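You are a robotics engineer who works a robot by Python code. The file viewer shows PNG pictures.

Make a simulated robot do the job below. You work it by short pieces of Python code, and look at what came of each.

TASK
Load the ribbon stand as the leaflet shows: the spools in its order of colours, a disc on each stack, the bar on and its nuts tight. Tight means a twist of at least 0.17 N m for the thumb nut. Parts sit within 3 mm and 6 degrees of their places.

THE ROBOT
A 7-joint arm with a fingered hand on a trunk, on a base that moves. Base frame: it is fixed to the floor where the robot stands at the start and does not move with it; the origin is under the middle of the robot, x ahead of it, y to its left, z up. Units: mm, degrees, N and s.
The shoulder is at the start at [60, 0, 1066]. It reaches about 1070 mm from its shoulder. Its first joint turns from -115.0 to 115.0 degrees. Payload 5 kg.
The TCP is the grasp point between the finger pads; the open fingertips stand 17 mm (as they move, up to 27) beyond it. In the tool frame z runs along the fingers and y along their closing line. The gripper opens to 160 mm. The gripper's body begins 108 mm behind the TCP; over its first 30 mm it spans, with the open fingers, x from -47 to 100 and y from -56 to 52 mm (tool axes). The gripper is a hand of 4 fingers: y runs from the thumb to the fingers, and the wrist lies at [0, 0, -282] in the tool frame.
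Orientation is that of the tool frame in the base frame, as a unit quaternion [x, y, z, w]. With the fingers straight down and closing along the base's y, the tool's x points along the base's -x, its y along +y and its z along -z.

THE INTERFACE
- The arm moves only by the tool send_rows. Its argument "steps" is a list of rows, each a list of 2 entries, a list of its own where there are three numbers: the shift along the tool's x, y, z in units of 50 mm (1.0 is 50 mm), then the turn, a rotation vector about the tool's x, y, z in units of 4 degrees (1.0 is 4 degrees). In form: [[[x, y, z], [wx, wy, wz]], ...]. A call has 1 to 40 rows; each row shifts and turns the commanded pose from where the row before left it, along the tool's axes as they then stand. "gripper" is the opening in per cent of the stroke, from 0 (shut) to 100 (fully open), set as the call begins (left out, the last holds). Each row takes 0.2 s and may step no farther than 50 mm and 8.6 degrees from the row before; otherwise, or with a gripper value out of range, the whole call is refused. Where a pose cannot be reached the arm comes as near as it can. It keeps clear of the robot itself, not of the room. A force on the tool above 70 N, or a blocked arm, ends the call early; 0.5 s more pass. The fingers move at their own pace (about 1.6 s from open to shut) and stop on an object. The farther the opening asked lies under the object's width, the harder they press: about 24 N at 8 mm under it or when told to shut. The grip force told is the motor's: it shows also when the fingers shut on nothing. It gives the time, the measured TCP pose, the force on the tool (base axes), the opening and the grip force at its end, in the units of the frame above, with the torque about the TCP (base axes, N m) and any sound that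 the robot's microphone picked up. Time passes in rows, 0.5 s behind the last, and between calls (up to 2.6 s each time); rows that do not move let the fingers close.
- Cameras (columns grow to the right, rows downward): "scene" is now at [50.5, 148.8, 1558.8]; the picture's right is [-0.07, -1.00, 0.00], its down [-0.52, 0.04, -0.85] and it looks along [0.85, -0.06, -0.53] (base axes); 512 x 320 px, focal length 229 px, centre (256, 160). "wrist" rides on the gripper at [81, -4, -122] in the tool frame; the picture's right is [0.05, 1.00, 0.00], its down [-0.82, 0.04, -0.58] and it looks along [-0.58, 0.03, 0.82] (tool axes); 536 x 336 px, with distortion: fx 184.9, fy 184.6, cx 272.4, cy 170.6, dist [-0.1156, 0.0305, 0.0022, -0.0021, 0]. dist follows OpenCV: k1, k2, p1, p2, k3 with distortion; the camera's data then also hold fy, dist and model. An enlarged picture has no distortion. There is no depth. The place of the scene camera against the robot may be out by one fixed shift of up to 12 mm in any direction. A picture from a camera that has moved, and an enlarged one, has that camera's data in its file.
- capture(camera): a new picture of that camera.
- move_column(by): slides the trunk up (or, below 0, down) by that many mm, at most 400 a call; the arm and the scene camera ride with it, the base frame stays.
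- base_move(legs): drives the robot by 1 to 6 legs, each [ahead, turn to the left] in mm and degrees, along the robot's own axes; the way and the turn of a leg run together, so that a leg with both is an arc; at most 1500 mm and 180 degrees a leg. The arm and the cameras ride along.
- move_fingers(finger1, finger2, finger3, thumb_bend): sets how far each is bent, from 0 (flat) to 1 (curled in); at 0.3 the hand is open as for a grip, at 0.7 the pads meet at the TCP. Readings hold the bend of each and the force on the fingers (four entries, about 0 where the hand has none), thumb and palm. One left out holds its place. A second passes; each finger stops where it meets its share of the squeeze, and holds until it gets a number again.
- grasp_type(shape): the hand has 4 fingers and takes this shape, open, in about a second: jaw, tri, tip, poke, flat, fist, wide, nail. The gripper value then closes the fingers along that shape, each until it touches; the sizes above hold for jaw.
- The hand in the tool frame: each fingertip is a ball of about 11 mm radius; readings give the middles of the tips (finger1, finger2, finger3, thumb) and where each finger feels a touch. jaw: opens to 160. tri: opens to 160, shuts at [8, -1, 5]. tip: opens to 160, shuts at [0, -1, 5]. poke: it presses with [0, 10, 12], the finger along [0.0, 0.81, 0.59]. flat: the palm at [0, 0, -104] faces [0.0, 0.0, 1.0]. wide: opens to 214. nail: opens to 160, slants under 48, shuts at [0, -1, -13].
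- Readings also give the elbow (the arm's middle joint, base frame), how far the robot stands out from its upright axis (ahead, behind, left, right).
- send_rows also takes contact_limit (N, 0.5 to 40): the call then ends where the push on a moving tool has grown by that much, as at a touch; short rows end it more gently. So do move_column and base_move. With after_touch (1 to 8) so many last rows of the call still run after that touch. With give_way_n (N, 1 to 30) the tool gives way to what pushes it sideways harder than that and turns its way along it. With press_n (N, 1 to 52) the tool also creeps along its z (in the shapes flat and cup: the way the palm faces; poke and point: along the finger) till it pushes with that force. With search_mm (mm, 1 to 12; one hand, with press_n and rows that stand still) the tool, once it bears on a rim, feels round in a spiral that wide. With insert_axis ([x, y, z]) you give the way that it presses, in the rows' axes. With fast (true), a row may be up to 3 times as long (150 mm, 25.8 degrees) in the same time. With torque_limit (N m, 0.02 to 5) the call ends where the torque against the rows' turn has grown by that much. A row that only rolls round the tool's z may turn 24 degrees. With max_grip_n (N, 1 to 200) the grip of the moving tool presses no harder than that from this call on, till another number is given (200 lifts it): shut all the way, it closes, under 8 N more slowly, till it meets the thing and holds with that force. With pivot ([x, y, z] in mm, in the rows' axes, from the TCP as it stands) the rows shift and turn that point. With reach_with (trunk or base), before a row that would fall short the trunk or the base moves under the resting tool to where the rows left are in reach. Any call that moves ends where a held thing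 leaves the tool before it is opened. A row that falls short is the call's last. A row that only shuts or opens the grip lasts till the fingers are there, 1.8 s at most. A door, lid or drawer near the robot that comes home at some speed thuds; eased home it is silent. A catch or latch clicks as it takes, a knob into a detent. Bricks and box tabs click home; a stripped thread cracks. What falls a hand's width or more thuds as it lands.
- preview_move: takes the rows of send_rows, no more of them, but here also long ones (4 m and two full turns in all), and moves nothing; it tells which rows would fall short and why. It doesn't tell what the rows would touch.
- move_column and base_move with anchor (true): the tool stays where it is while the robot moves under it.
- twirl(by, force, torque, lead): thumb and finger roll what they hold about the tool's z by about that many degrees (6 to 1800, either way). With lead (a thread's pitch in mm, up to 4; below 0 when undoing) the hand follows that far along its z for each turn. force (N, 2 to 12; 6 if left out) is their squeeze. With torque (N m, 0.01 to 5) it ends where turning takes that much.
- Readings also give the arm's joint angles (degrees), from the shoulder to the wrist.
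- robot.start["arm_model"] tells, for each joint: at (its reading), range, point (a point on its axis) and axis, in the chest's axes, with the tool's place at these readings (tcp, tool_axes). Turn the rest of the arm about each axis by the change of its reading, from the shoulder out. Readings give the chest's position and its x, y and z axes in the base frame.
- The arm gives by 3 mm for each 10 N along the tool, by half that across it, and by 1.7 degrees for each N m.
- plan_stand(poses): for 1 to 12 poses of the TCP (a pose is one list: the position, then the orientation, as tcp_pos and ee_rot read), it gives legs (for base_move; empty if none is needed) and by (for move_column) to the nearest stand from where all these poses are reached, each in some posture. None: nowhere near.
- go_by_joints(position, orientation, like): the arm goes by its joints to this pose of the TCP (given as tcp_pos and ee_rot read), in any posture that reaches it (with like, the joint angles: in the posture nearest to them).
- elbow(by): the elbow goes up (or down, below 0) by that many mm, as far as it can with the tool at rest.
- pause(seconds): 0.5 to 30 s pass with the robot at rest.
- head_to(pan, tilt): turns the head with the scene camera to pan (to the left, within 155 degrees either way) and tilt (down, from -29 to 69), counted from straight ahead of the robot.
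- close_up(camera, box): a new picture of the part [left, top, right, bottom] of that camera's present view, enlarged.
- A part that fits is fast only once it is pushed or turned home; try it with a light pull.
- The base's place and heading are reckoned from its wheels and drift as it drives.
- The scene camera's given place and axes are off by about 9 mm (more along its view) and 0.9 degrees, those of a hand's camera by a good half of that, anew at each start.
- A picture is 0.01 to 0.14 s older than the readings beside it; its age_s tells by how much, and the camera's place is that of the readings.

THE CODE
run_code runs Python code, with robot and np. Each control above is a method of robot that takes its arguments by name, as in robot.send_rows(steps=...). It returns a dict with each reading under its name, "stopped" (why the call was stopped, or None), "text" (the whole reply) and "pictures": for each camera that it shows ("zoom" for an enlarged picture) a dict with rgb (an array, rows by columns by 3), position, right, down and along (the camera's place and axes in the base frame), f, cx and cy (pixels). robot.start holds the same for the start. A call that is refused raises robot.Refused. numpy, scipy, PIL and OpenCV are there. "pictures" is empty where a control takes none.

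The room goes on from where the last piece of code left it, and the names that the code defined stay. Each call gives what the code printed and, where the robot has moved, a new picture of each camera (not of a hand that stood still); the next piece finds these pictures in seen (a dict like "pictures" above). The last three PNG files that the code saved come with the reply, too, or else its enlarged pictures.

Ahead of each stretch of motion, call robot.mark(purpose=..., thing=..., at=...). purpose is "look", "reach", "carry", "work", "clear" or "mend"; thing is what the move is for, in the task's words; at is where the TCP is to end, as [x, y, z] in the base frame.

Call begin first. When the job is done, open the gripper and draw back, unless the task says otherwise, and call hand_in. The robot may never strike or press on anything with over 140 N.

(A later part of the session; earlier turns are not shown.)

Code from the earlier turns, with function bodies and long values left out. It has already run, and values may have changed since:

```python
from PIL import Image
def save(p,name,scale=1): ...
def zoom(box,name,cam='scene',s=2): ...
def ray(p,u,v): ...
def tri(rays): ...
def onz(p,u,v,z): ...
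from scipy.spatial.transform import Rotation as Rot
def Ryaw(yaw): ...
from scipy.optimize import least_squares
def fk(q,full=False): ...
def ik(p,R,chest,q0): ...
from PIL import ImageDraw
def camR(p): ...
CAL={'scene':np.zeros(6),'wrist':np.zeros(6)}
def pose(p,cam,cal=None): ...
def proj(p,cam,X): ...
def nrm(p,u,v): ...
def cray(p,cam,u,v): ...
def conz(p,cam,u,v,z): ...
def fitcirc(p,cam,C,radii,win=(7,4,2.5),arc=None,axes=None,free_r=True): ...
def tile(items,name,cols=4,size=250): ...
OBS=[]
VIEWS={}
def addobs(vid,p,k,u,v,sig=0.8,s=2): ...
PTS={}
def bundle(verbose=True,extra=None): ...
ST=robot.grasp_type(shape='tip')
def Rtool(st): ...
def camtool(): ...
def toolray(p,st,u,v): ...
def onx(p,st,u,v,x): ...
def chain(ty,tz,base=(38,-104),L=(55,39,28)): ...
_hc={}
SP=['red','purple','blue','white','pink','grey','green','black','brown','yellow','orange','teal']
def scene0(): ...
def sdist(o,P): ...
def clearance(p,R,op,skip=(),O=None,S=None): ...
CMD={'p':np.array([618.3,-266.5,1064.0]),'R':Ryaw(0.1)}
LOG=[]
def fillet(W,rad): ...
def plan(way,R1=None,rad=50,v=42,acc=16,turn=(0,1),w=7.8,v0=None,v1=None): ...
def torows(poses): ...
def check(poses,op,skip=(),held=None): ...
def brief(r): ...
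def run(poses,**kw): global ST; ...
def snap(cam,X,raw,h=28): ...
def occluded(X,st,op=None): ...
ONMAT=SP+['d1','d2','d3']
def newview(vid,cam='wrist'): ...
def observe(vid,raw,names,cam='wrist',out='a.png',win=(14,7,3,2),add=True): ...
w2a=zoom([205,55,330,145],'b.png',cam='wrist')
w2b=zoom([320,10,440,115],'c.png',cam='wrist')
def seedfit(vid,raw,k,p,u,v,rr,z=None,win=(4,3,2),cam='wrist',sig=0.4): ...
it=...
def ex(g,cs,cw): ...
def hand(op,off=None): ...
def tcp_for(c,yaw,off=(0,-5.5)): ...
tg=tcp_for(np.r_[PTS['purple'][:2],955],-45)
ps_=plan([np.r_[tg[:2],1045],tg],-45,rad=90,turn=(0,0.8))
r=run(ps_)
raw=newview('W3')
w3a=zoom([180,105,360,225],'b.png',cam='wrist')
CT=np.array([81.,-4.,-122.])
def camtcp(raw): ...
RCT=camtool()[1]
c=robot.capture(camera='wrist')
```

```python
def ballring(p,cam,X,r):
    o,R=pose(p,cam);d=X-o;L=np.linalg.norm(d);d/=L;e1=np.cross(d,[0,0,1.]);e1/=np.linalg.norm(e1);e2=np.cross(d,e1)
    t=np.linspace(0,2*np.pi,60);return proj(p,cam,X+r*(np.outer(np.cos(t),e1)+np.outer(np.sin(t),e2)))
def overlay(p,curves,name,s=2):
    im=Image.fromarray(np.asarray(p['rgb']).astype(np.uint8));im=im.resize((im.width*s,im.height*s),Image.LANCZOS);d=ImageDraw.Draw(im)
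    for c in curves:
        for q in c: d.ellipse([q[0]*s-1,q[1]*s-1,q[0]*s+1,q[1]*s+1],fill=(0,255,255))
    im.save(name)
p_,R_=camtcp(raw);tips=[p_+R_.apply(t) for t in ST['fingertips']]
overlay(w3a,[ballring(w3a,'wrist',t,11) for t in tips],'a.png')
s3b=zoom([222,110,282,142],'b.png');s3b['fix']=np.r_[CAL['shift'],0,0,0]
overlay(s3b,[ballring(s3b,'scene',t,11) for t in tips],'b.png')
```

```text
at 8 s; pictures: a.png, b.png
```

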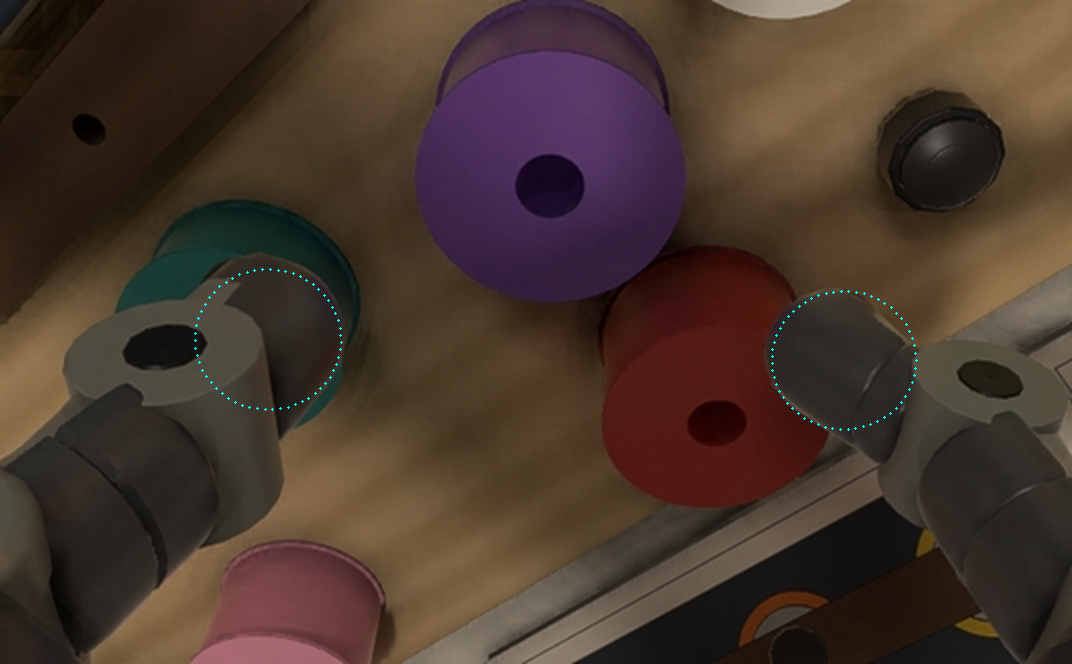

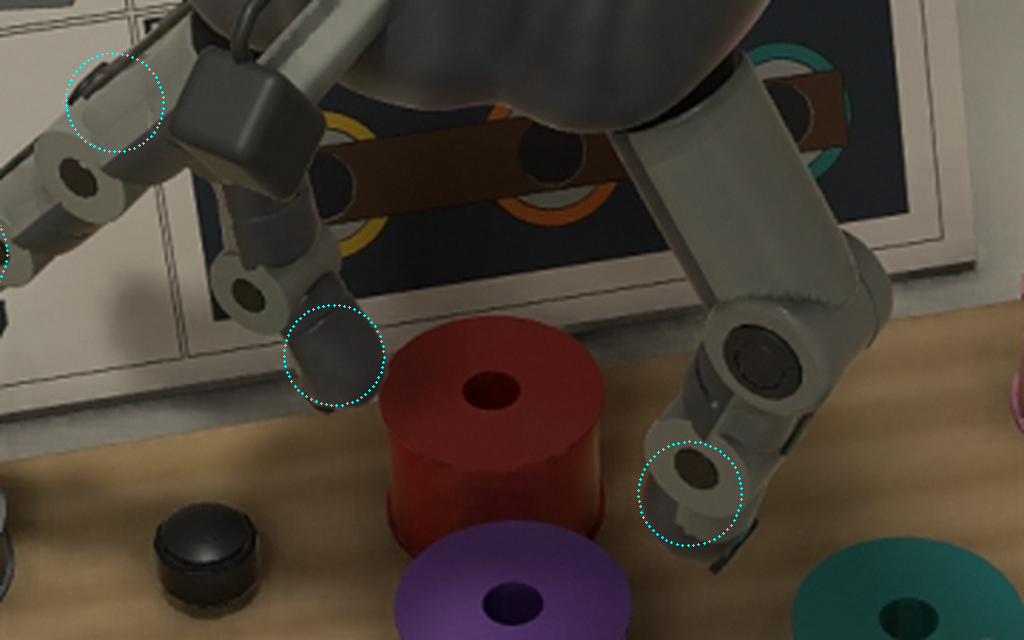

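```python
print('th dip',onx(w3a,ST,165,347,12.5),'f2 dip',onx(w3a,ST,989,379,12.5),'th pip',onx(raw,ST,2*148,2*204,14),'f2 pip',onx(raw,ST,2*384,2*212,13))
MAT=856.5;OBJ=scene0()
_hand=hand
def hand(op,off=-0.9): return _hand(op,off)
tg=tcp_for(np.r_[PTS['purple'][:2],890],-45,(0,-0.9))+[0.3,0.3,0];print(tg)
ps_=plan([np.r_[tg[:2],925],tg],rad=20,v=25,acc=10);print(len(ps_),check(ps_,69,skip=['purple']))
r=run(ps_)
def still(n=1): return [(CMD['p'].copy(),CMD['R'])]*n
r=run(still(1),gripper=25,max_grip_n=12);print(r['text'])
raw=newview('W4');w4=zoom([190,110,360,225],'a.png',cam='wrist')
```

```text
th dip [ 12.5  -53.09 -16.7 ] f2 dip [ 12.5   56.29 -15.91] th pip [ 14.   -70.03 -55.59] f2 pip [ 13.    61.19 -53.64]
[883.3   10.59 890.  ]
5 (12.5, 'nut3', 5)
t 9.7 tcp [882.6  10.4 888.6] -cmd [-0.7 -0.2 -1.4] rot [-0.17  0.19  0.23] F [ 0.9  0.5 -0.2] T [ 0.   -0.04 -0.02] w 68.7 g 0.1 stop None
   ["joints allow a turn about the tool's z of: [330.0, -130.0]"]
t 10.8 tcp [882.7  10.3 888.5] -cmd [-0.6 -0.3 -1.5] rot [-0.17  0.19  0.23] F [-0.6  0.  -0.1] T [-0.01  0.   -0.01] w 49.5 g 12.4 stop None
   ['mean force: [-0.06, 0.29, 0.06]', 'touch: [-, [1.2, 27.4, 5.7], -, [0.3, -26.9, 3.8]]', "joints allow a turn about the tool's z of: [330.0, -130.0]"]
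clock: 10.8
tcp_pos: [882.7, 10.3, 888.5]
ee_rot: [0.381, 0.925, -0.002, -0.001]
wrist_force: [-0.6, 0.0, -0.1]
mean force: [-0.06, 0.29, 0.06]
wrist_torque: [-0.01, 0.0, -0.01]
gripper_width: 49.5
gripper_force: 12.4
shape: tip
bend: [0.15, 0.58, 0.15, 0.57]
finger forces: [0.0, 10.0, 0.1, 0.0, 10.3, 0.1]
fingertips: [[29.8, 108.2, -0.9], [-0.3, 34.2, 5.9], [-29.9, 107.6, -1.4], [0.3, -37.4, 3.9]]
touch: [-, [1.2, 27.4, 5.7], -, [0.3, -26.9, 3.8]]
joint angles: [3.5, 32.6, 5.8, 93.9, -21.1, 63.0, -58.3]
elbow: [544.4, -7.2, 1369.0]
joints allow a turn about the tool's z of: [330.0, -130.0]
trunk travel left (down, up): [-675.0, 315.0]
robot x, y, heading: [239.7, 1.4, -0.0]
stands out: [756.0, 302.0, 345.0, 345.0]
chest position: [243.9, 1.1, 1065.6]
chest axes: [[1.0, 0.0025, -0.0001], [-0.0025, 1.0, -0.0001], [0.0001, 0.0001, 1.0]]
head pan, tilt: [-14.1, 49.9]
at 11 s; pictures: scene, wrist, a.png
```

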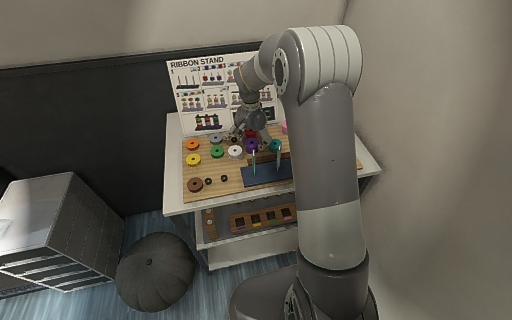

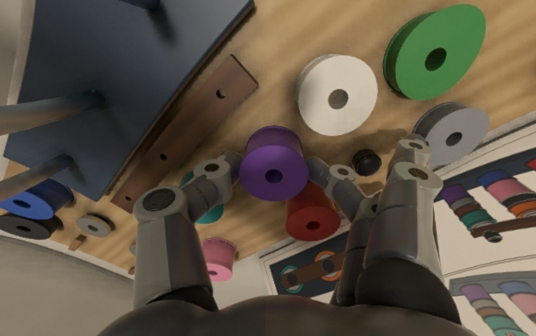

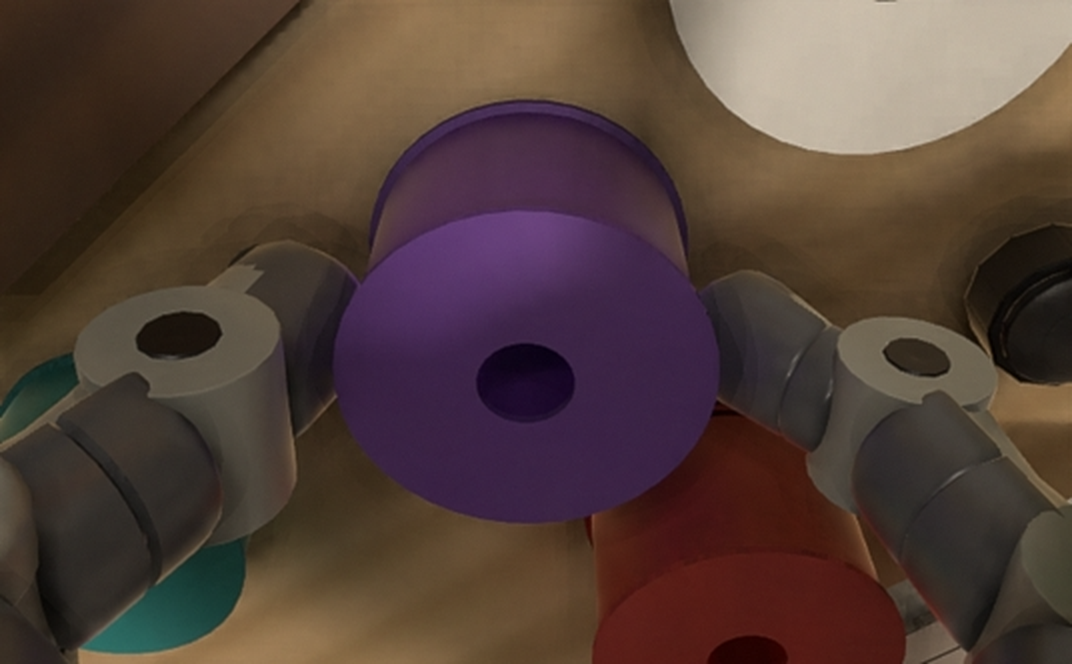

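```python
def snap(cam,X,raw,h=28,rad=None):
    u,v=proj(raw,cam,X)[0];Hh,Ww=raw['rgb'].shape[:2]
    if rad:
        t=np.linspace(0,6.28,24);q=proj(raw,cam,X+rad*np.c_[np.cos(t),np.sin(t),0*t]);h=float(np.clip(max(np.abs(q[:,1]-v).max()*1.2,np.abs(q[:,0]-u).max()*1.2/1.6),h,80))
    w=h*1.6
    if not(2<u<Ww-2 and 2<v<Hh-2): return None
    u=np.clip(u,w,Ww-w);v=np.clip(v,h,Hh-h)
    return robot.close_up(camera=cam,box=[float(u-w),float(v-h),float(u+w),float(v+h)])['pictures']['zoom']
def observe(vid,raw,names,cam='wrist',out='a.png',win=(14,7,3,2),add=True,quiet=False):
    items=[];res={}
    for k in names:
        if cam=='wrist' and occluded(PTS[k],ST): continue
        rr=[20.7,6.75] if k[0]=='d' else ([3.55] if k.startswith('bar') else ([2.0] if k[0]=='p' and k[1] in 'LMR' else [26.6,6.77]))
        p=snap(cam,PTS[k],raw,rad=rr[0])
        if p is None: continue
        ft=fitcirc(p,cam,PTS[k],rr,win=win[:2],free_r=False);ft=fitcirc(p,cam,ft['C'],rr,win=win[2:])
        ok=ft['inl']>0.65 and np.abs(ft['r']-rr).max()<0.5
        if not quiet: print(k,'d',(ft['C']-PTS[k])[:2],'r',ft['r'],round(ft['inl'],2),round(ft['med'],2),'' if ok else 'REJ')
        items.append((p,ft,k+('' if ok else ' REJ')))
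        if ok: res[k]=ft
        if ok and add: OBS.append(dict(v=vid,pt=k,n=nrm(p,*ft['uv']),sig=0.35/min(p['f'],1100)*(1 if ft['inl']>.85 else 2),r=ft['r'],z=ft['C'][2]))
    if items and out: tile(items,out,cols=6,size=200)
    return res
observe('W4',raw,[k for k in ONMAT if k!='purple']+['barR','barM','barL'])
bundle(False,ex)
def fit5(p,C,radii,n0=(0,0,1.),dz=None):
    # centre and tilt of concentric circles of known radii
    n=np.array(n0,float);C=np.array(C,float)
    def basis(n):
        e1=np.cross([0,1.,0],n);e1/=np.linalg.norm(e1);return e1,np.cross(n,e1)
    for win in [(22,10),(5,3),(3,2)]:
        ft=fitcirc(p,'wrist',C,radii,win=win,axes=basis(n),free_r=(win[0]<20));C=ft['C']
        o,R=pose(p,'wrist');d=np.c_[(ft['pts']-[p['cx'],p['cy']])/p['f'],np.ones(len(ft['pts']))]@R.T
        def f(x):
            nn=n+[x[3],x[4],0];nn/=np.linalg.norm(nn);c=C+x[:3];X=o+d*(((c-o)@nn)/(d@nn))[:,None];rr=np.linalg.norm(X-c,axis=1)
            e=rr[:,None]-(np.array(radii)+np.r_[0,x[5:]]);return np.r_[e[np.arange(len(e)),np.abs(e).argmin(1)],1e-3*x]
        s=least_squares(f,np.zeros(4+len(radii)),loss='cauchy',f_scale=0.08,x_scale=[1,1,1,.02,.02]+[1]*(len(radii)-1))
        C=C+s.x[:3];n=n+[s.x[3],s.x[4],0];n/=np.linalg.norm(n)
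    return C,n,ft,float(np.median(np.abs(s.fun)))
p=snap('wrist',PTS['purple'],raw,rad=27)
C,n,ft,e=fit5(p,PTS['purple'],[26.6,6.77]);print(C,PTS['purple'],np.degrees(n[:2]),e,ft['r'],ft['inl'])
p_,R_=camtcp(raw);print('in tool',R_.inv().apply(C-p_),p_, VIEWS['W4']['fix'])
tile([(p,ft,'held')],'b.png',cols=1,size=500)
```

```text
red d [-1.17 -0.17] r [26.77  6.86] 0.92 0.14 
blue d [-0.93 -0.34] r [26.99  6.85] 0.8 0.13 
white d [-0.89 -0.39] r [26.84  6.86] 1.0 0.09 
pink d [-1.07  0.18] r [26.75  6.75] 0.68 0.12 
grey d [-1.16 -0.61] r [26.81  6.85] 0.92 0.11 
green d [-0.89 -0.57] r [26.8   6.83] 0.96 0.11 
black d [-1.  -0.5] r [26.91  6.82] 0.9 0.19 
d1 d [-0.93 -0.34] r [20.89  6.86] 0.99 0.1 
barR d [-0.94 -0.21] r [3.57] 1.0 0.13 
barM d [-0.83 -0.21] r [3.62] 1.0 0.12 
barL d [-0.79 -0.23] r [3.65] 0.86 0.08 
cost 35.6 n 159 scene [-1.03  0.12 -1.56  0.12 -0.5   0.39] [-0.9   1.96  1.81] wrist [-0.24 -4.5  -4.65  0.24 -0.83 -0.09] +- [1.79 2.29 2.92 0.07 0.11 0.15] st [ 2.6   0.32 -0.09]
bad []
[880.57  11.04 897.48] [881.83  10.03 895.66] [-0.2  -0.05] 0.01736618715329552 [26.6  6.8] 0.9583333333333334
in tool [  2.52  -1.18 -10.16] [883.17  10.07 887.32] [ 0.34  0.15  0.11  0.02 -0.04  0.02]
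at 11 s; pictures: a.png, b.png
```

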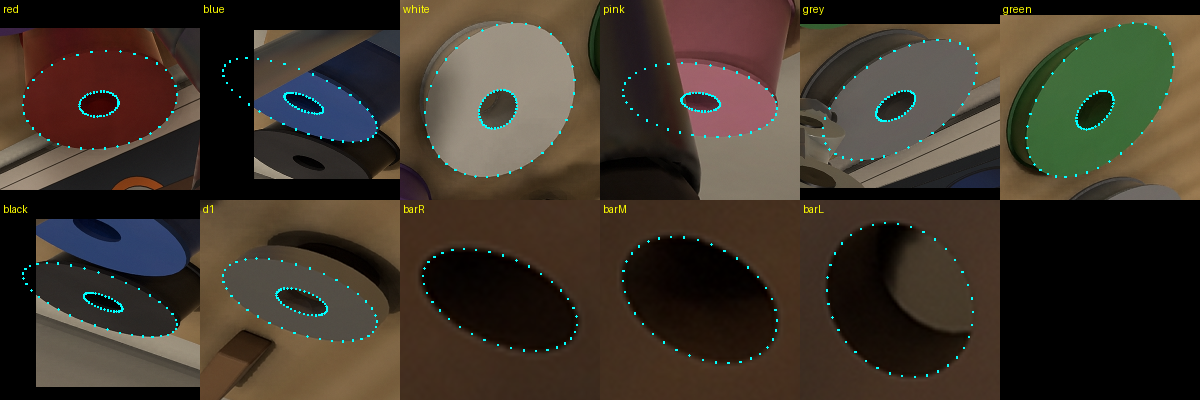

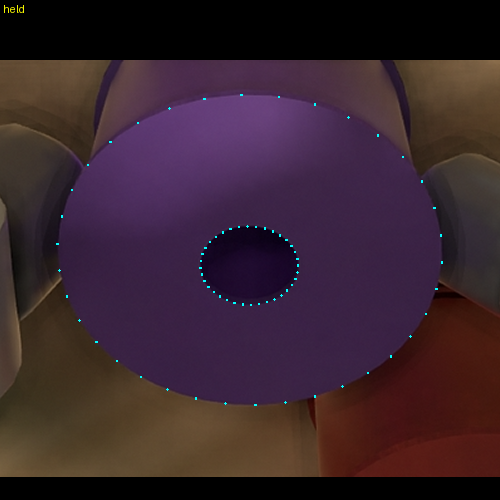

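```python
print('th dip',onx(w4,ST,179,334,12.5),'f2 dip',onx(w4,ST,916,357,12.5),'th pip',onx(raw,ST,2*157,2*200,14),'f1 dip',onx(raw,ST,2*415,2*145,42.5),'f1 pip',onx(raw,ST,2*418,2*172,43))
pf=dict(p,fix=VIEWS['W4']['fix']);ft=fitcirc(pf,'wrist',PTS['purple'],[26.9,6.8],win=(10,5,3,2));print(ft['C']-PTS['purple'],ft['r'])
def hand(op,grip=False):
    op=round(op);key=(op,grip)
    if key in _hc: return _hc[key]
    S=[]
    def add(x,P,rad):
        P=np.array(P,float)
        for i in range(3):
            for t in np.linspace(0,1,7):
                q=P[i]*(1-t)+P[i+1]*t;S.append([x,q[0],q[1],rad[i]*(1-t)+rad[i+1]*t])
    I=lambda a,b,c:np.interp(op,[0,69,160],[a,b,c])
    add(0,[(38,-104),(I(46,61,66),-54),(I(29,56,82),-16),(op/2+10,6)],[14,14,12,11])
    add(0,[(-38,-104),(-I(58,70,68),-56),(-I(26,53,85),-17),(-op/2-12,5)],[16,16,12.5,12])
    for x in (-30,30):
        if grip is not False: add(x,[(38,-104),(66,-58),(91,-26),(107,0)],[14,14,12,11])
        if grip is not True: add(x,[(38,-104),(72,-62),(101,-34),(124,-14)],[14,14,12,11])
    for x in np.arange(-35,36,10):
        for y in np.arange(-44,41,10): S.append([x,y,-116,12])
    for x in np.arange(45,90,10):
        for y in (-16,-4,8): S.append([x,y,-120,12])
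    _hc[key]=np.array(S);return _hc[key]
_hc.clear()
def heldS(ctop,h,r=27):
    t=np.linspace(0,2*np.pi,16,endpoint=False);return np.array([[ctop[0]+(r-4)*np.cos(a),ctop[1]+(r-4)*np.sin(a),z,4] for a in t for z in np.linspace(ctop[2]+min(4,h/2),ctop[2]+h-min(4,h/2),3)]+[[ctop[0],ctop[1],ctop[2]+h-4,4]])
def check(poses,op,skip=(),held=None,grip=None):
    S=hand(op,(held is not None) if grip is None else grip)
    if held is not None: S=np.r_[S,held]
    pp=[(CMD['p'],CMD['R'])]+poses;best=(999,'',0)
    for i in range(1,len(pp)):
        for t in (0.33,0.66,1):
            c=clearance(pp[i-1][0]*(1-t)+pp[i][0]*t,(pp[i-1][1]*Rot.from_rotvec((pp[i-1][1].inv()*pp[i][1]).as_rotvec()*t)).as_matrix(),op,skip,S=S)
            if c[0]<best[0]: best=(float(c[0]),c[1],i)
    return best
HT={k:PTS[k][2]-MAT for k in SP};print({k:round(v,1) for k,v in HT.items()})
OBJ=scene0();OBJ.pop('purple');ONMAT.remove('purple')
ctop=np.array([1.3,-1.2,-8.3]);hs=heldS(ctop,39.2)
for y in (-45,-55,-65,-75,-90): print(y,clearance(np.r_[PTS['pRt'][:2],906],Ryaw(y).as_matrix(),66,skip=['pinR'],S=hand(66,'both')))
tg=tcp_for(np.r_[PTS['pRt'][:2],1001+10+31+1.5],-65,ctop);print(tg)
ps_=plan([np.r_[CMD['p'][:2],1050],np.r_[tg[:2],1050]+[0,0,2],tg],-65,rad=[90,12],turn=(0.15,0.9));print(len(ps_),check(ps_,50,held=hs))
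robot.mark(purpose='carry',thing='purple spool',at=[float(tg[0]),float(tg[1]),906])
if check(ps_,50,held=hs)[0]>3:
    r=run(ps_);raw=newview('W5');w5=zoom([150,0,400,225],'a.png',cam='wrist')
```

```text
th dip [ 12.5  -45.35 -15.35] f2 dip [ 12.5   49.03 -13.57] th pip [ 14.   -66.45 -51.25] f1 dip [ 42.5   85.38 -24.22] f1 pip [ 43.    65.43 -55.35]
[0.26 0.23 0.  ] [27.08  6.92]
{'red': np.float64(39.1), 'purple': np.float64(39.2), 'blue': np.float64(27.2), 'white': np.float64(27.3), 'pink': np.float64(39.0), 'grey': np.float64(19.3), 'green': np.float64(19.3), 'black': np.float64(19.1), 'brown': np.float64(19.8), 'yellow': np.float64(19.4), 'orange': np.float64(19.4), 'teal': np.float64(27.1)}
-45 (np.float64(8.9), 'pinM')
-55 (np.float64(11.4), 'teal')
-65 (np.float64(14.8), 'teal')
-75 (np.float64(11.4), 'teal')
-90 (np.float64(10.9), 'pinM')
[ 746.48 -137.33 1043.5 ]
10 (9.5, 'pinR', 10)
t 13.2 tcp [ 747.1 -138.  1042.5] -cmd [ 0.6 -0.7 -1. ] rot [0.32 0.07 0.32] F [-0.1 -0.2  0.9] T [0.01 0.01 0.03] w 49.2 g 11.9 stop None
   ['touch: [-, [1.7, 26.9, 6.2], -, [1.0, -26.9, 2.9]]', "joints allow a turn about the tool's z of: [240.0, -110.0]"]
at 13 s; pictures: scene, wrist, a.png
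```

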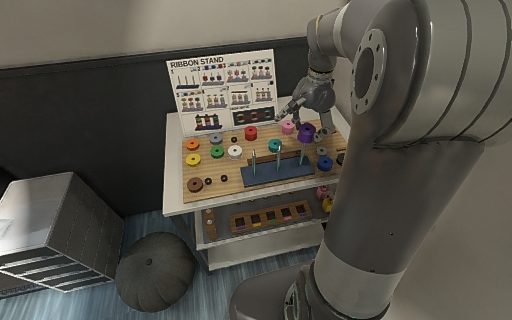

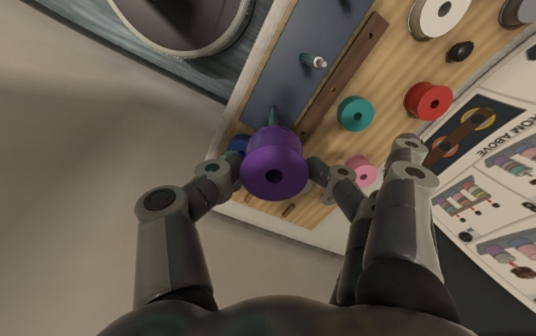

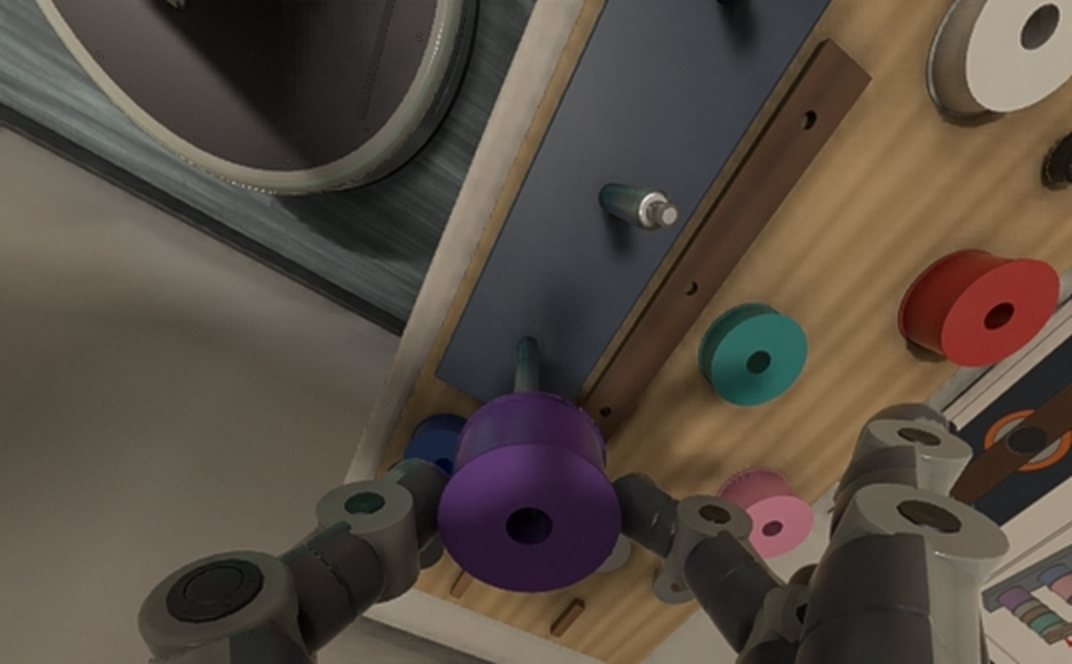

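```python
RS=27.05
def pnp(vid,raw):
    ob=[o for o in OBS if o['v']==vid];X=np.array([PTS[o['pt']] for o in ob]);n=np.array([o['n'] for o in ob]);sg=np.array([o['sig'] for o in ob])
    base={k:v for k,v in raw.items() if k not in('rgb','fix')}
    def f(x):
        o,R=pose(dict(base,fix=x),'wrist');c=(X-o)@R;return np.r_[((c[:,:2]/c[:,2:]-n)/(sg[:,None]+0.05/c[:,2:])).ravel(),x/[.7,.7,.7,.1,.1,.1]]
    s=least_squares(f,np.zeros(6),loss='soft_l1');VIEWS[vid]['fix']=s.x
    print('pnp',len(ob),s.x,'res',np.abs(s.fun[:-6]).max().round(1));return s.x
def held(raw,fix,guess,rr=None,name='held'):
    rr=rr or [RS,6.9];p_,R_=camtcp(raw);G=p_+R_.apply(guess)
    p=snap('wrist',G,raw,rad=rr[0]+2);p['fix']=fix
    C,n,ft,e=fit5(p,G+fix[:3],rr)
    ct=R_.inv().apply(C-fix[:3]-p_)
    print('held top',C,'tilt',np.degrees(n[:2]),'in tool',ct,'e',round(e,3),'inl',round(ft['inl'],2));return C,n,ct,(p,ft,name)
def rawfix(raw,vid): return dict(raw,fix=VIEWS[vid]['fix'])
observe('W5',raw,ONMAT+['barR','barM','barL','pMt','pLt'])
bundle(False,ex)
for k in ['pLt','pMt','pRt','pRb','blue','red']: print(k,PTS[k])
fix=pnp('W5',raw)
C,n,ct,it=held(raw,fix,ctop);bot=C-n*HT['purple'];print('bottom',bot,'pin-bottom',PTS['pRt']-bot)
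q=snap('wrist',PTS['pRb']+[0,0,20],raw);q['fix']=fix
t=np.linspace(0,6.28,30)
overlay(q,[proj(q,'wrist',PTS['pRb']+np.c_[6*np.cos(t),6*np.sin(t),z+0*t]) for z in (0,20,40)],'b.png')
```

```text
red d [-1.51  0.32] r [26.84  6.82] 0.97 0.14 
blue d [-1.27  0.61] r [27.    6.86] 0.48 0.27 REJ
white d [-1.26  0.37] r [26.94  6.85] 0.79 0.07 
pink d [-1.78  0.56] r [26.8  6.8] 0.85 0.1 
teal d [-1.46  0.53] r [26.8   6.86] 0.99 0.12 
d1 d [ 0.93 -2.75] r [21.14  7.2 ] 0.44 0.59 REJ
d2 d [-1.54  0.77] r [20.82  6.77] 0.35 0.34 REJ
d3 d [-2.02  0.71] r [20.72  6.74] 0.6 0.1 REJ
barR d [-1.48  0.56] r [3.6] 1.0 0.06 
barM d [-1.38  0.51] r [3.63] 0.72 0.08 
barL d [-1.2   0.52] r [3.62] 0.96 0.06 
pMt d [-1.03  0.32] r [2.] 1.0 0.05 
cost 37.2 n 167 scene [-1.57  0.31 -1.69  0.12 -0.47  0.44] [-1.22  2.89  2.3 ] wrist [ 0.66 -4.92 -4.94  0.22 -0.84 -0.03] +- [0.85 1.94 2.71 0.06 0.08 0.1 ] st [ 2.35  0.57 -0.09]
bad []
pLt [ 748.74   34.33 1000.9 ]
pMt [ 746.76  -50.75 1000.93]
pRt [ 744.74 -135.78 1000.95]
pRb [ 744.57 -135.59  873.8 ]
blue [ 731.08 -229.16  883.39]
red [952.67  -0.49 895.4 ]
pnp 8 [ 0.13 -0.05  0.09 -0.05 -0.07  0.02] res 0.3
held top [ 746.67 -136.36 1049.95] tilt [-0.32 -0.39] in tool [ 1.35  0.14 -8.1 ] e 0.025 inl 0.97
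bottom [ 746.89 -136.09 1010.8 ] pin-bottom [-2.15  0.31 -9.85]
at 13 s; pictures: a.png, b.png
```

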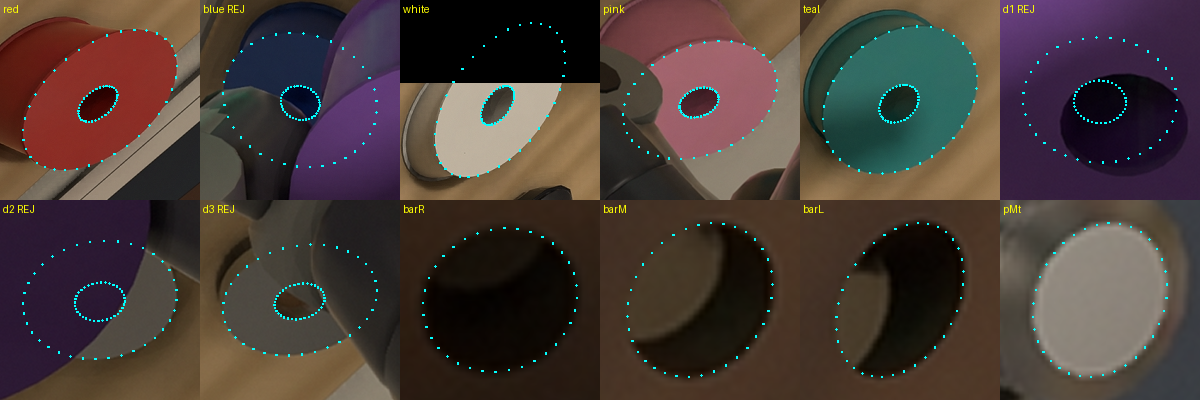

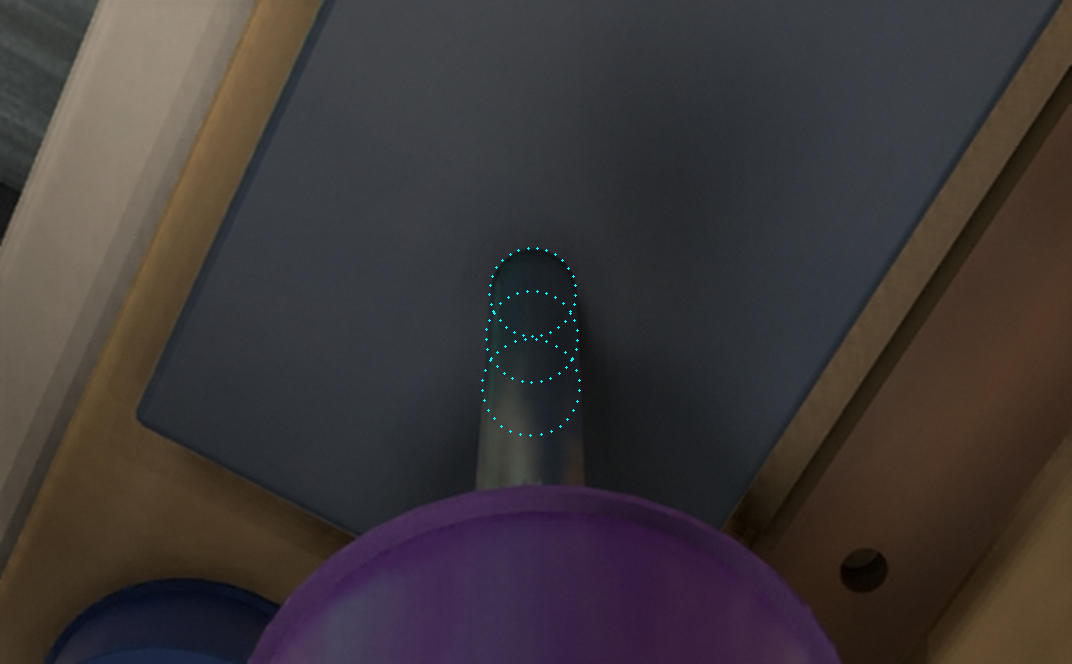

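```python
d=PTS['pRs']-bot;p0=CMD['p']+[d[0],d[1],0];zseat=CMD['p'][2]-(bot[2]-PTS['pRb'][2]);print(zseat)
ps_=[(np.r_[p0[:2],z],CMD['R']) for z in np.r_[CMD['p'][2]-5,np.arange(CMD['p'][2]-10,zseat-4,-5.)]]
print(len(ps_))
r=run(ps_,contact_limit=4);print(r['text'])
w=zoom([190,60,360,225],'a.png',cam='wrist');s=zoom([265,115,345,180],'b.png')
```

```text
906.5038733924031
28
t 19.6 tcp [ 743.7 -136.8  904. ] -cmd [-0.6  0.2  0.5] rot [0.32 0.07 0.32] F [ 0.8 -0.2  1. ] T [0.02 0.02 0.04] w 49.4 g 12.2 stop stopped in row 28: the force on the tool changed by as much as was asked; the commanded pose now lies on the row's line, as far along as the tool got
   ['touch: [-, [1.3, 26.6, 6.5], -, [0.9, -26.6, 4.2]]', "joints allow a turn about the tool's z of: [350.0, -150.0]", "stopped in row 28: the force on the tool changed by as much as was asked; the commanded pose now lies on the row's line, as far along as the tool got"]
clock: 19.6
tcp_pos: [743.7, -136.8, 904.0]
ee_rot: [0.535, 0.845, 0.002, -0.002]
wrist_force: [0.8, -0.2, 1.0]
wrist_torque: [0.02, 0.02, 0.04]
gripper_width: 49.4
gripper_force: 12.2
shape: tip
bend: [0.16, 0.58, 0.16, 0.58]
finger forces: [0.0, 10.7, 0.0, 0.1, 10.7, 0.0]
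fingertips: [[30.2, 106.3, 0.0], [-0.6, 34.6, 5.6], [-29.5, 106.2, 0.0], [0.3, -37.4, 3.9]]
touch: [-, [1.3, 26.6, 6.5], -, [0.9, -26.6, 4.2]]
joint angles: [15.1, 16.7, -2.9, 116.5, -13.3, 54.9, -58.5]
elbow: [448.3, -41.3, 1424.5]
joints allow a turn about the tool's z of: [350.0, -150.0]
trunk travel left (down, up): [-675.0, 315.0]
robot x, y, heading: [239.7, 1.4, -0.0]
stands out: [627.0, 302.0, 345.0, 345.0]
chest position: [243.8, 1.0, 1065.6]
chest axes: [[1.0, 0.0025, 0.0], [-0.0025, 1.0, 0.0], [0.0, 0.0, 1.0]]
head pan, tilt: [-14.1, 49.9]
stopped in row 28: the force on the tool changed by as much as was asked; the commanded pose now lies on the row's line, as far along as the tool got
at 20 s; pictures: scene, wrist, a.png, b.png
```

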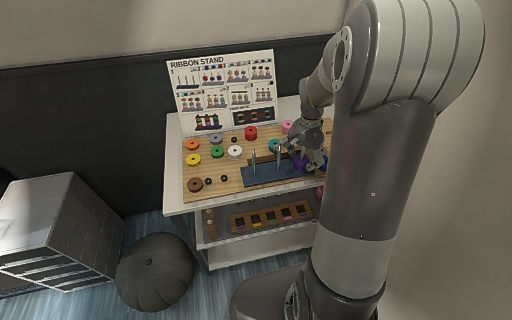

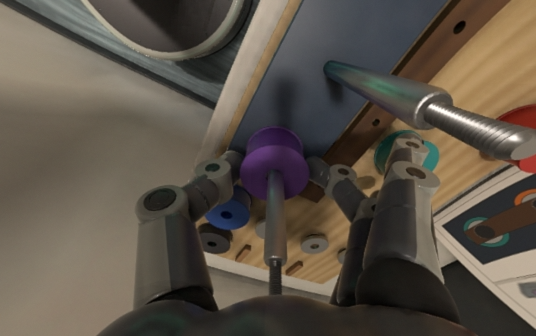

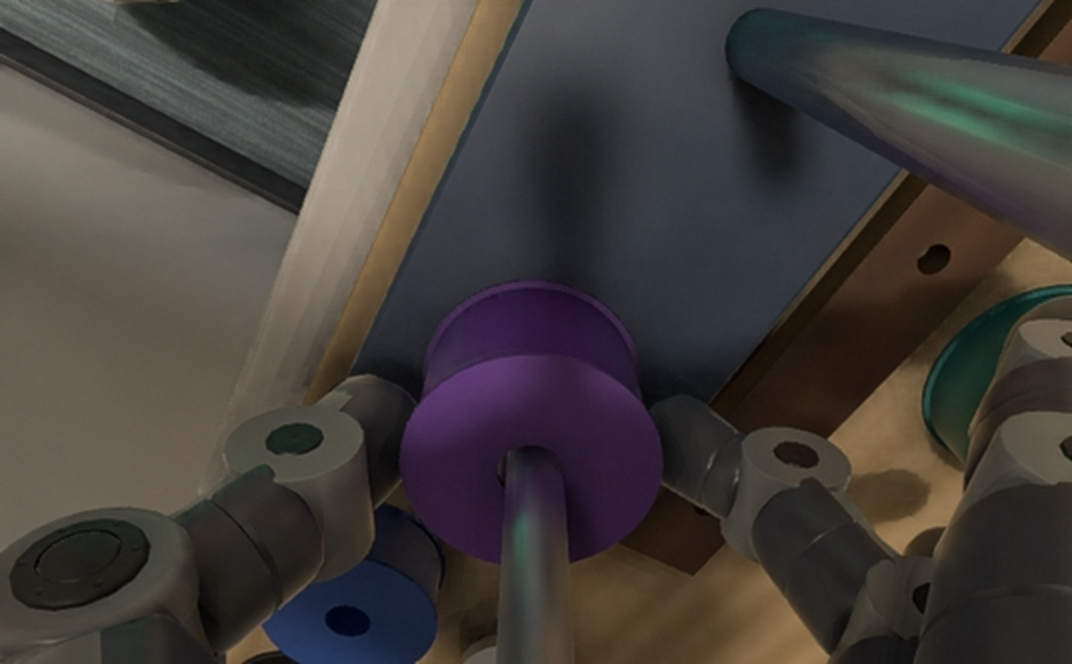

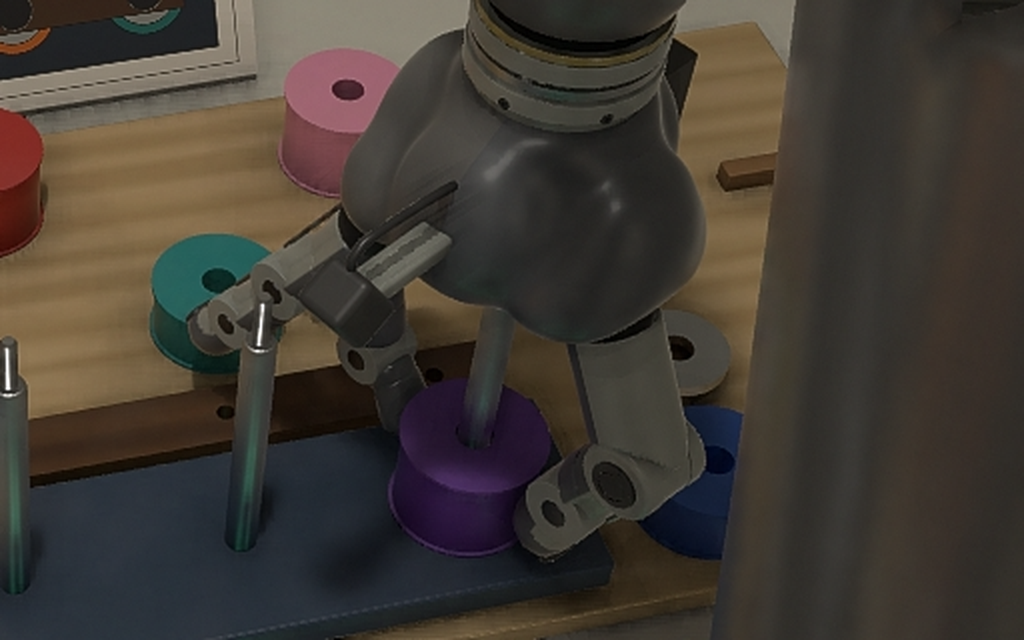

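```python
print('W5 cam tcp',camtcp(VIEWS['W5']['p'])[0]+VIEWS['W5']['fix'][:3]-LOG[-2][0],np.degrees((camtcp(VIEWS['W5']['p'])[1]*LOG[-2][1].inv()).as_rotvec()))
raw=newview('W6');observe('W6',raw,['blue','black','d1','d2','d3','red','barL','barM','pMt'])
fix=pnp('W6',raw);C,n,ct,it=held(raw,fix,ct)
print('cam tcp',camtcp(raw)[0]+fix[:3]-CMD['p'],np.degrees((camtcp(raw)[1]*CMD['R'].inv()).as_rotvec()),'pin-top',PTS['pRb']-C)
def fkb(st):
    a,b=fk(np.array(st['joint angles']));Rz=Rot.from_euler('z',0.143,degrees=True);return Rz.apply(a)+[243.7,1.0,1065.7],Rz*Rot.from_matrix(b)
for c,R,st in LOG:
    a,b=fkb(st);print(c,'read',np.array(st['tcp_pos'])-c,'fk',a-c,np.degrees((b*R.inv()).as_rotvec()))
```

```text
W5 cam tcp [ 0.63 -0.25 -1.66] [0.32 0.06 0.29]
blue d [-0.29 -0.4 ] r [26.87  6.85] 0.85 0.11 
black d [-0.17 -0.5 ] r [26.9   6.78] 0.83 0.16 
d1 d [-0.27 -0.24] r [20.98  6.78] 0.44 0.4 REJ
d2 d [-0.53 -0.21] r [20.88  6.82] 0.99 0.07 
barL d [-0.87 -0.74] r [3.64] 1.0 0.15 
barM d [-0.7  -0.53] r [3.63] 0.93 0.09 
pnp 5 [ 0.36  0.5   0.29  0.05 -0.04 -0.06] res 0.2
held top [ 743.74 -135.35  911.02] tilt [ 0.14 -0.21] in tool [ 1.62  0.34 -8.15] e 0.036 inl 0.65
cam tcp [-0.18  0.04 -0.63] [0.1  0.14 0.39] pin-top [  0.83  -0.24 -37.22]
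[ 775. -105. 1060.] read [-1.3  1.4 -1.4] fk [ 0.26  0.29 -1.01] [0.04 0.02 0.17]
[887.03   9.9  955.  ] read [-0.43 -0.4  -2.3 ] fk [ 0.32 -0.68 -1.3 ] [-0.1   0.08  0.14]
[883.3   10.59 890.  ] read [-0.7  -0.19 -1.4 ] fk [ 0.78 -0.23 -2.14] [-0.16  0.1   0.2 ]
[883.3   10.59 890.  ] read [-0.6  -0.29 -1.5 ] fk [ 0.78 -0.23 -2.14] [-0.16  0.1   0.2 ]
[ 746.48 -137.33 1043.5 ] read [ 0.62 -0.67 -1.  ] fk [ 1.04 -0.52  0.17] [ 0.17 -0.08  0.38]
[ 744.29 -136.98  903.5 ] read [-0.59  0.18  0.5 ] fk [-0.41 -0.28 -0.39] [0.16 0.19 0.34]
at 20 s; pictures: a.png
```

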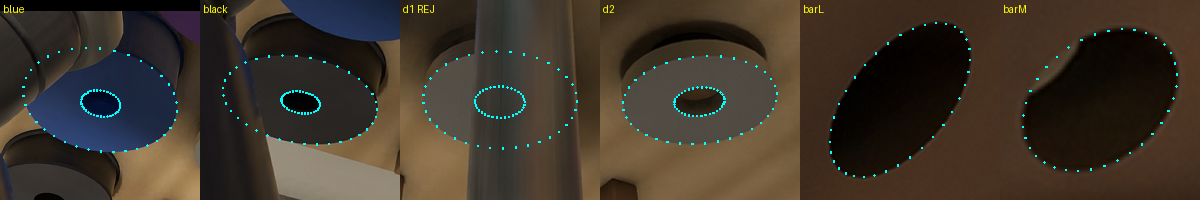

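```python
bundle(False,ex)
MAT=PTS['red'][2]-38;BASE=MAT+16;print(MAT,BASE,PTS['pRb'],PTS['pRs'])
HT={k:float(min([38,26,18],key=lambda h:abs(h-(PTS[k][2]-MAT)))) for k in SP};print(HT)
STACK={'L':0.,'M':0.,'R':38.};GONE=['purple']
def rebuild():
    global OBJ
    OBJ=scene0()
    for k in GONE: OBJ.pop(k,None)
    for s,h in STACK.items():
        if h: OBJ['stack'+s]=('cyl',PTS['p'+s+'b'][:2].copy(),28.,MAT,BASE+h)
rebuild()
CMD['p'][2]=904.2
def best_yaw(p,op,skip,near,rng=range(15,-125,-5),want=11,S=None):
    S=hand(op,'both') if S is None else S
    c=[(y,)+clearance(np.array(p),Ryaw(y).as_matrix(),op,skip,S=S) for y in rng]
    top=max(x[1] for x in c);ok=[x for x in c if x[1]>=min(want,top-1.0)]
    return min(ok,key=lambda x:sum(abs(x[0]-n) for n in np.atleast_1d(near))+0.01*-x[1]),[(x[0],float(x[1])) for x in c]
def yawnow(): return np.degrees(np.arctan2(*CMD['R'].apply([0,1,0])[[1,0]]))-90
def route(tg,yaw,op,skip=(),held=None,need=7,grip=None,zs=None,final=25):
    best=None;p0=CMD['p']
    for z1 in (zs or np.arange(max(p0[2],tg[2])+20,1090,15)):
      for z2 in {z1,max(tg[2]+final*2.4,z1-60),max(tg[2]+final*2.4,z1-120)}:
        for r1,r2 in ((110,110),(60,90),(90,50),(35,35)):
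          for turn in ((0.1,0.85),(0.25,0.75),(0.35,0.85),(0.1,0.6)):
            r2_=min(r2,max(z2-tg[2]-final,5))
            ps=plan([np.r_[p0[:2],z1],np.r_[tg[:2],z2],tg],yaw,rad=[r1,r2_],turn=turn)
            L=sum(np.linalg.norm(a[0]-b[0]) for a,b in zip(ps[1:],ps[:-1]))+np.linalg.norm(ps[0][0]-p0);cost=L+12*len(ps)
            if best and cost>=best[0]: continue
            c=check(ps,op,skip,held,grip)
            if c[0]>=need: best=(cost,ps,c,z1,z2,r1,r2_)
      if best and z1>best[3]+20: break
    if best is None: raise RuntimeError('no route')
    print('route',len(best[1]),'rows',best[2:]);return best[1]
OFF=(0,-0.6)
def grasp_pose(k,yaw):
    z=max(PTS[k][2]-{38:8,26:3,18:0}[HT[k]],MAT+19)+1.2
    return tcp_for(np.r_[PTS[k][:2],z],yaw,OFF)
def release(k,g=43):
    robot.mark(purpose='clear',thing=k+' spool' if k in SP else k,at=[float(x) for x in CMD['p']]);return run(still(1),gripper=g)
by=best_yaw(grasp_pose('blue',-60),69,['blue'],[-65,-65]);print(by)
yaw=by[0][0];tg=grasp_pose('blue',yaw);print(tg)
o=OBJ['stackR'];OBJ['stackR']=o[:2]+(26.,)+o[3:];OBJ['blue']=OBJ['blue'][:2]+(26.,)+OBJ['blue'][3:]
ps_=route(tg,yaw,69,need=4)
print(np.array([p for p,_ in ps_]).round(0))
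```

```text
cost 38.3 n 172 scene [-1.54  0.27 -1.79  0.11 -0.48  0.44] [-1.84  3.1   2.62] wrist [ 0.62 -5.25 -5.26  0.23 -0.83 -0.03] +- [0.69 1.91 2.68 0.06 0.07 0.09] st [ 2.19  0.52 -0.09]
bad []
857.2269100274561 873.2269100274561 [ 744.17 -135.49  873.63] [ 744.31 -135.64  979.87]
{'red': 38.0, 'purple': 38.0, 'blue': 26.0, 'white': 26.0, 'pink': 38.0, 'grey': 18.0, 'green': 18.0, 'black': 18.0, 'brown': 18.0, 'yellow': 18.0, 'orange': 18.0, 'teal': 26.0}
((-65, np.float64(3.2), 'bar'), [(15, -25.6), (10, -28.3), (5, -28.0), (0, -22.4), (-5, -14.6), (-10, -13.3), (-15, -21.1), (-20, -27.2), (-25, -28.3), (-30, -26.6), (-35, -21.7), (-40, -15.8), (-45, -10.3), (-50, -3.0), (-55, 3.2), (-60, 3.2), (-65, 3.2), (-70, 3.2), (-75, 3.6), (-80, 2.6), (-85, -3.3), (-90, -8.3), (-95, -8.3), (-100, -8.8), (-105, -8.4), (-110, -10.0), (-115, -5.3), (-120, -2.7)])
[ 731.24 -228.86  881.45]
route 6 rows ((4.8, 'stackR', 2), np.float64(939.2), np.float64(939.2), 110, np.float64(32.75110796281149))
[[ 744. -139.  919.]
 [ 741. -162.  937.]
 [ 735. -202.  939.]
 [ 731. -228.  918.]
 [ 731. -229.  894.]
 [ 731. -229.  881.]]
at 20 s; pictures: none, as the robot has not moved
```

```python
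tg=grasp_pose('blue',-63)+[0,0,1]
ps_=plan([np.r_[CMD['p'][:2],952],np.r_[tg[:2],952],tg],-63,rad=[32,45],v=30,acc=12);print(len(ps_),check(ps_,69))
r=release('purple')
robot.mark(purpose='reach',thing='blue spool',at=[float(x) for x in tg])
r=run(ps_);print(r['fingertips'])
def gripit(g=25,n=12):
    r=run(still(1),gripper=g,max_grip_n=n);print('   fingers',r['finger forces'],r['fingertips']);return r
if r['stopped'] is None and np.linalg.norm(r['wrist_force'])<3:
    r=gripit()
    raw=newview('W7');ONMAT.remove('blue');GONE.append('blue')
    observe('W7',raw,ONMAT+['barR','barM','barL'],quiet=True);fix=pnp('W7',raw)
    C,n,ct,it=held(raw,fix,[0,-.6,-2]);print(PTS['blue'])
    w=zoom([190,110,360,225],'b.png',cam='wrist')
```

```text
8 (7.0, 'stackR', 1)
t 20.8 tcp [ 744.7 -135.8  902.7] -cmd [ 0.4  1.2 -1.5] rot [0.32 0.07 0.32] F [-0.4 -0.3  0. ] T [-0.01  0.    0.  ] w 67.6 g 0.1 stop None
   ['mean force: [-0.03, -0.6, 0.75]', "joints allow a turn about the tool's z of: [350.0, -150.0]"]
t 22.8 tcp [ 730.7 -228.7  882.2] -cmd [-0.5  0.1 -0.2] rot [-0.04  0.16 -0.18] F [ 0.3 -0.6  0.4] T [ 0.   -0.01  0.02] w 67.7 g 0.1 stop None
   ["joints allow a turn about the tool's z of: [360.0, -130.0]"]
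[[30.2, 122.5, -12.0], [0.1, 44.0, 5.9], [-30.4, 122.1, -12.7], [-0.2, -46.7, 3.4]]
t 24.1 tcp [ 730.8 -228.6  882.6] -cmd [-0.4  0.2  0.2] rot [-0.1   0.06 -0.18] F [-0.7 -0.4  0.2] T [0.01 0.   0.01] w 49.6 g 12.3 stop None
   ['mean force: [-0.17, -0.01, -0.07]', 'touch: [-, [-1.0, 27.1, 6.8], -, [0.6, -27.6, 3.6]]', "joints allow a turn about the tool's z of: [360.0, -130.0]"]
   fingers [0.0, 10.5, 0.0, 0.0, 10.6, 0.1] [[30.1, 108.4, -1.9], [-0.2, 34.3, 5.4], [-30.0, 109.2, -1.9], [-0.3, -36.8, 3.8]]
pnp 5 [ 0.02 -0.48  0.6  -0.1  -0.01  0.02] res 0.2
held top [ 731.14 -229.29  883.35] tilt [ 0.08 -0.2 ] in tool [-1.23 -0.27 -2.09] e 0.017 inl 0.99
[ 730.69 -229.11  883.25]
at 24 s; pictures: scene, wrist, a.png, b.png
```

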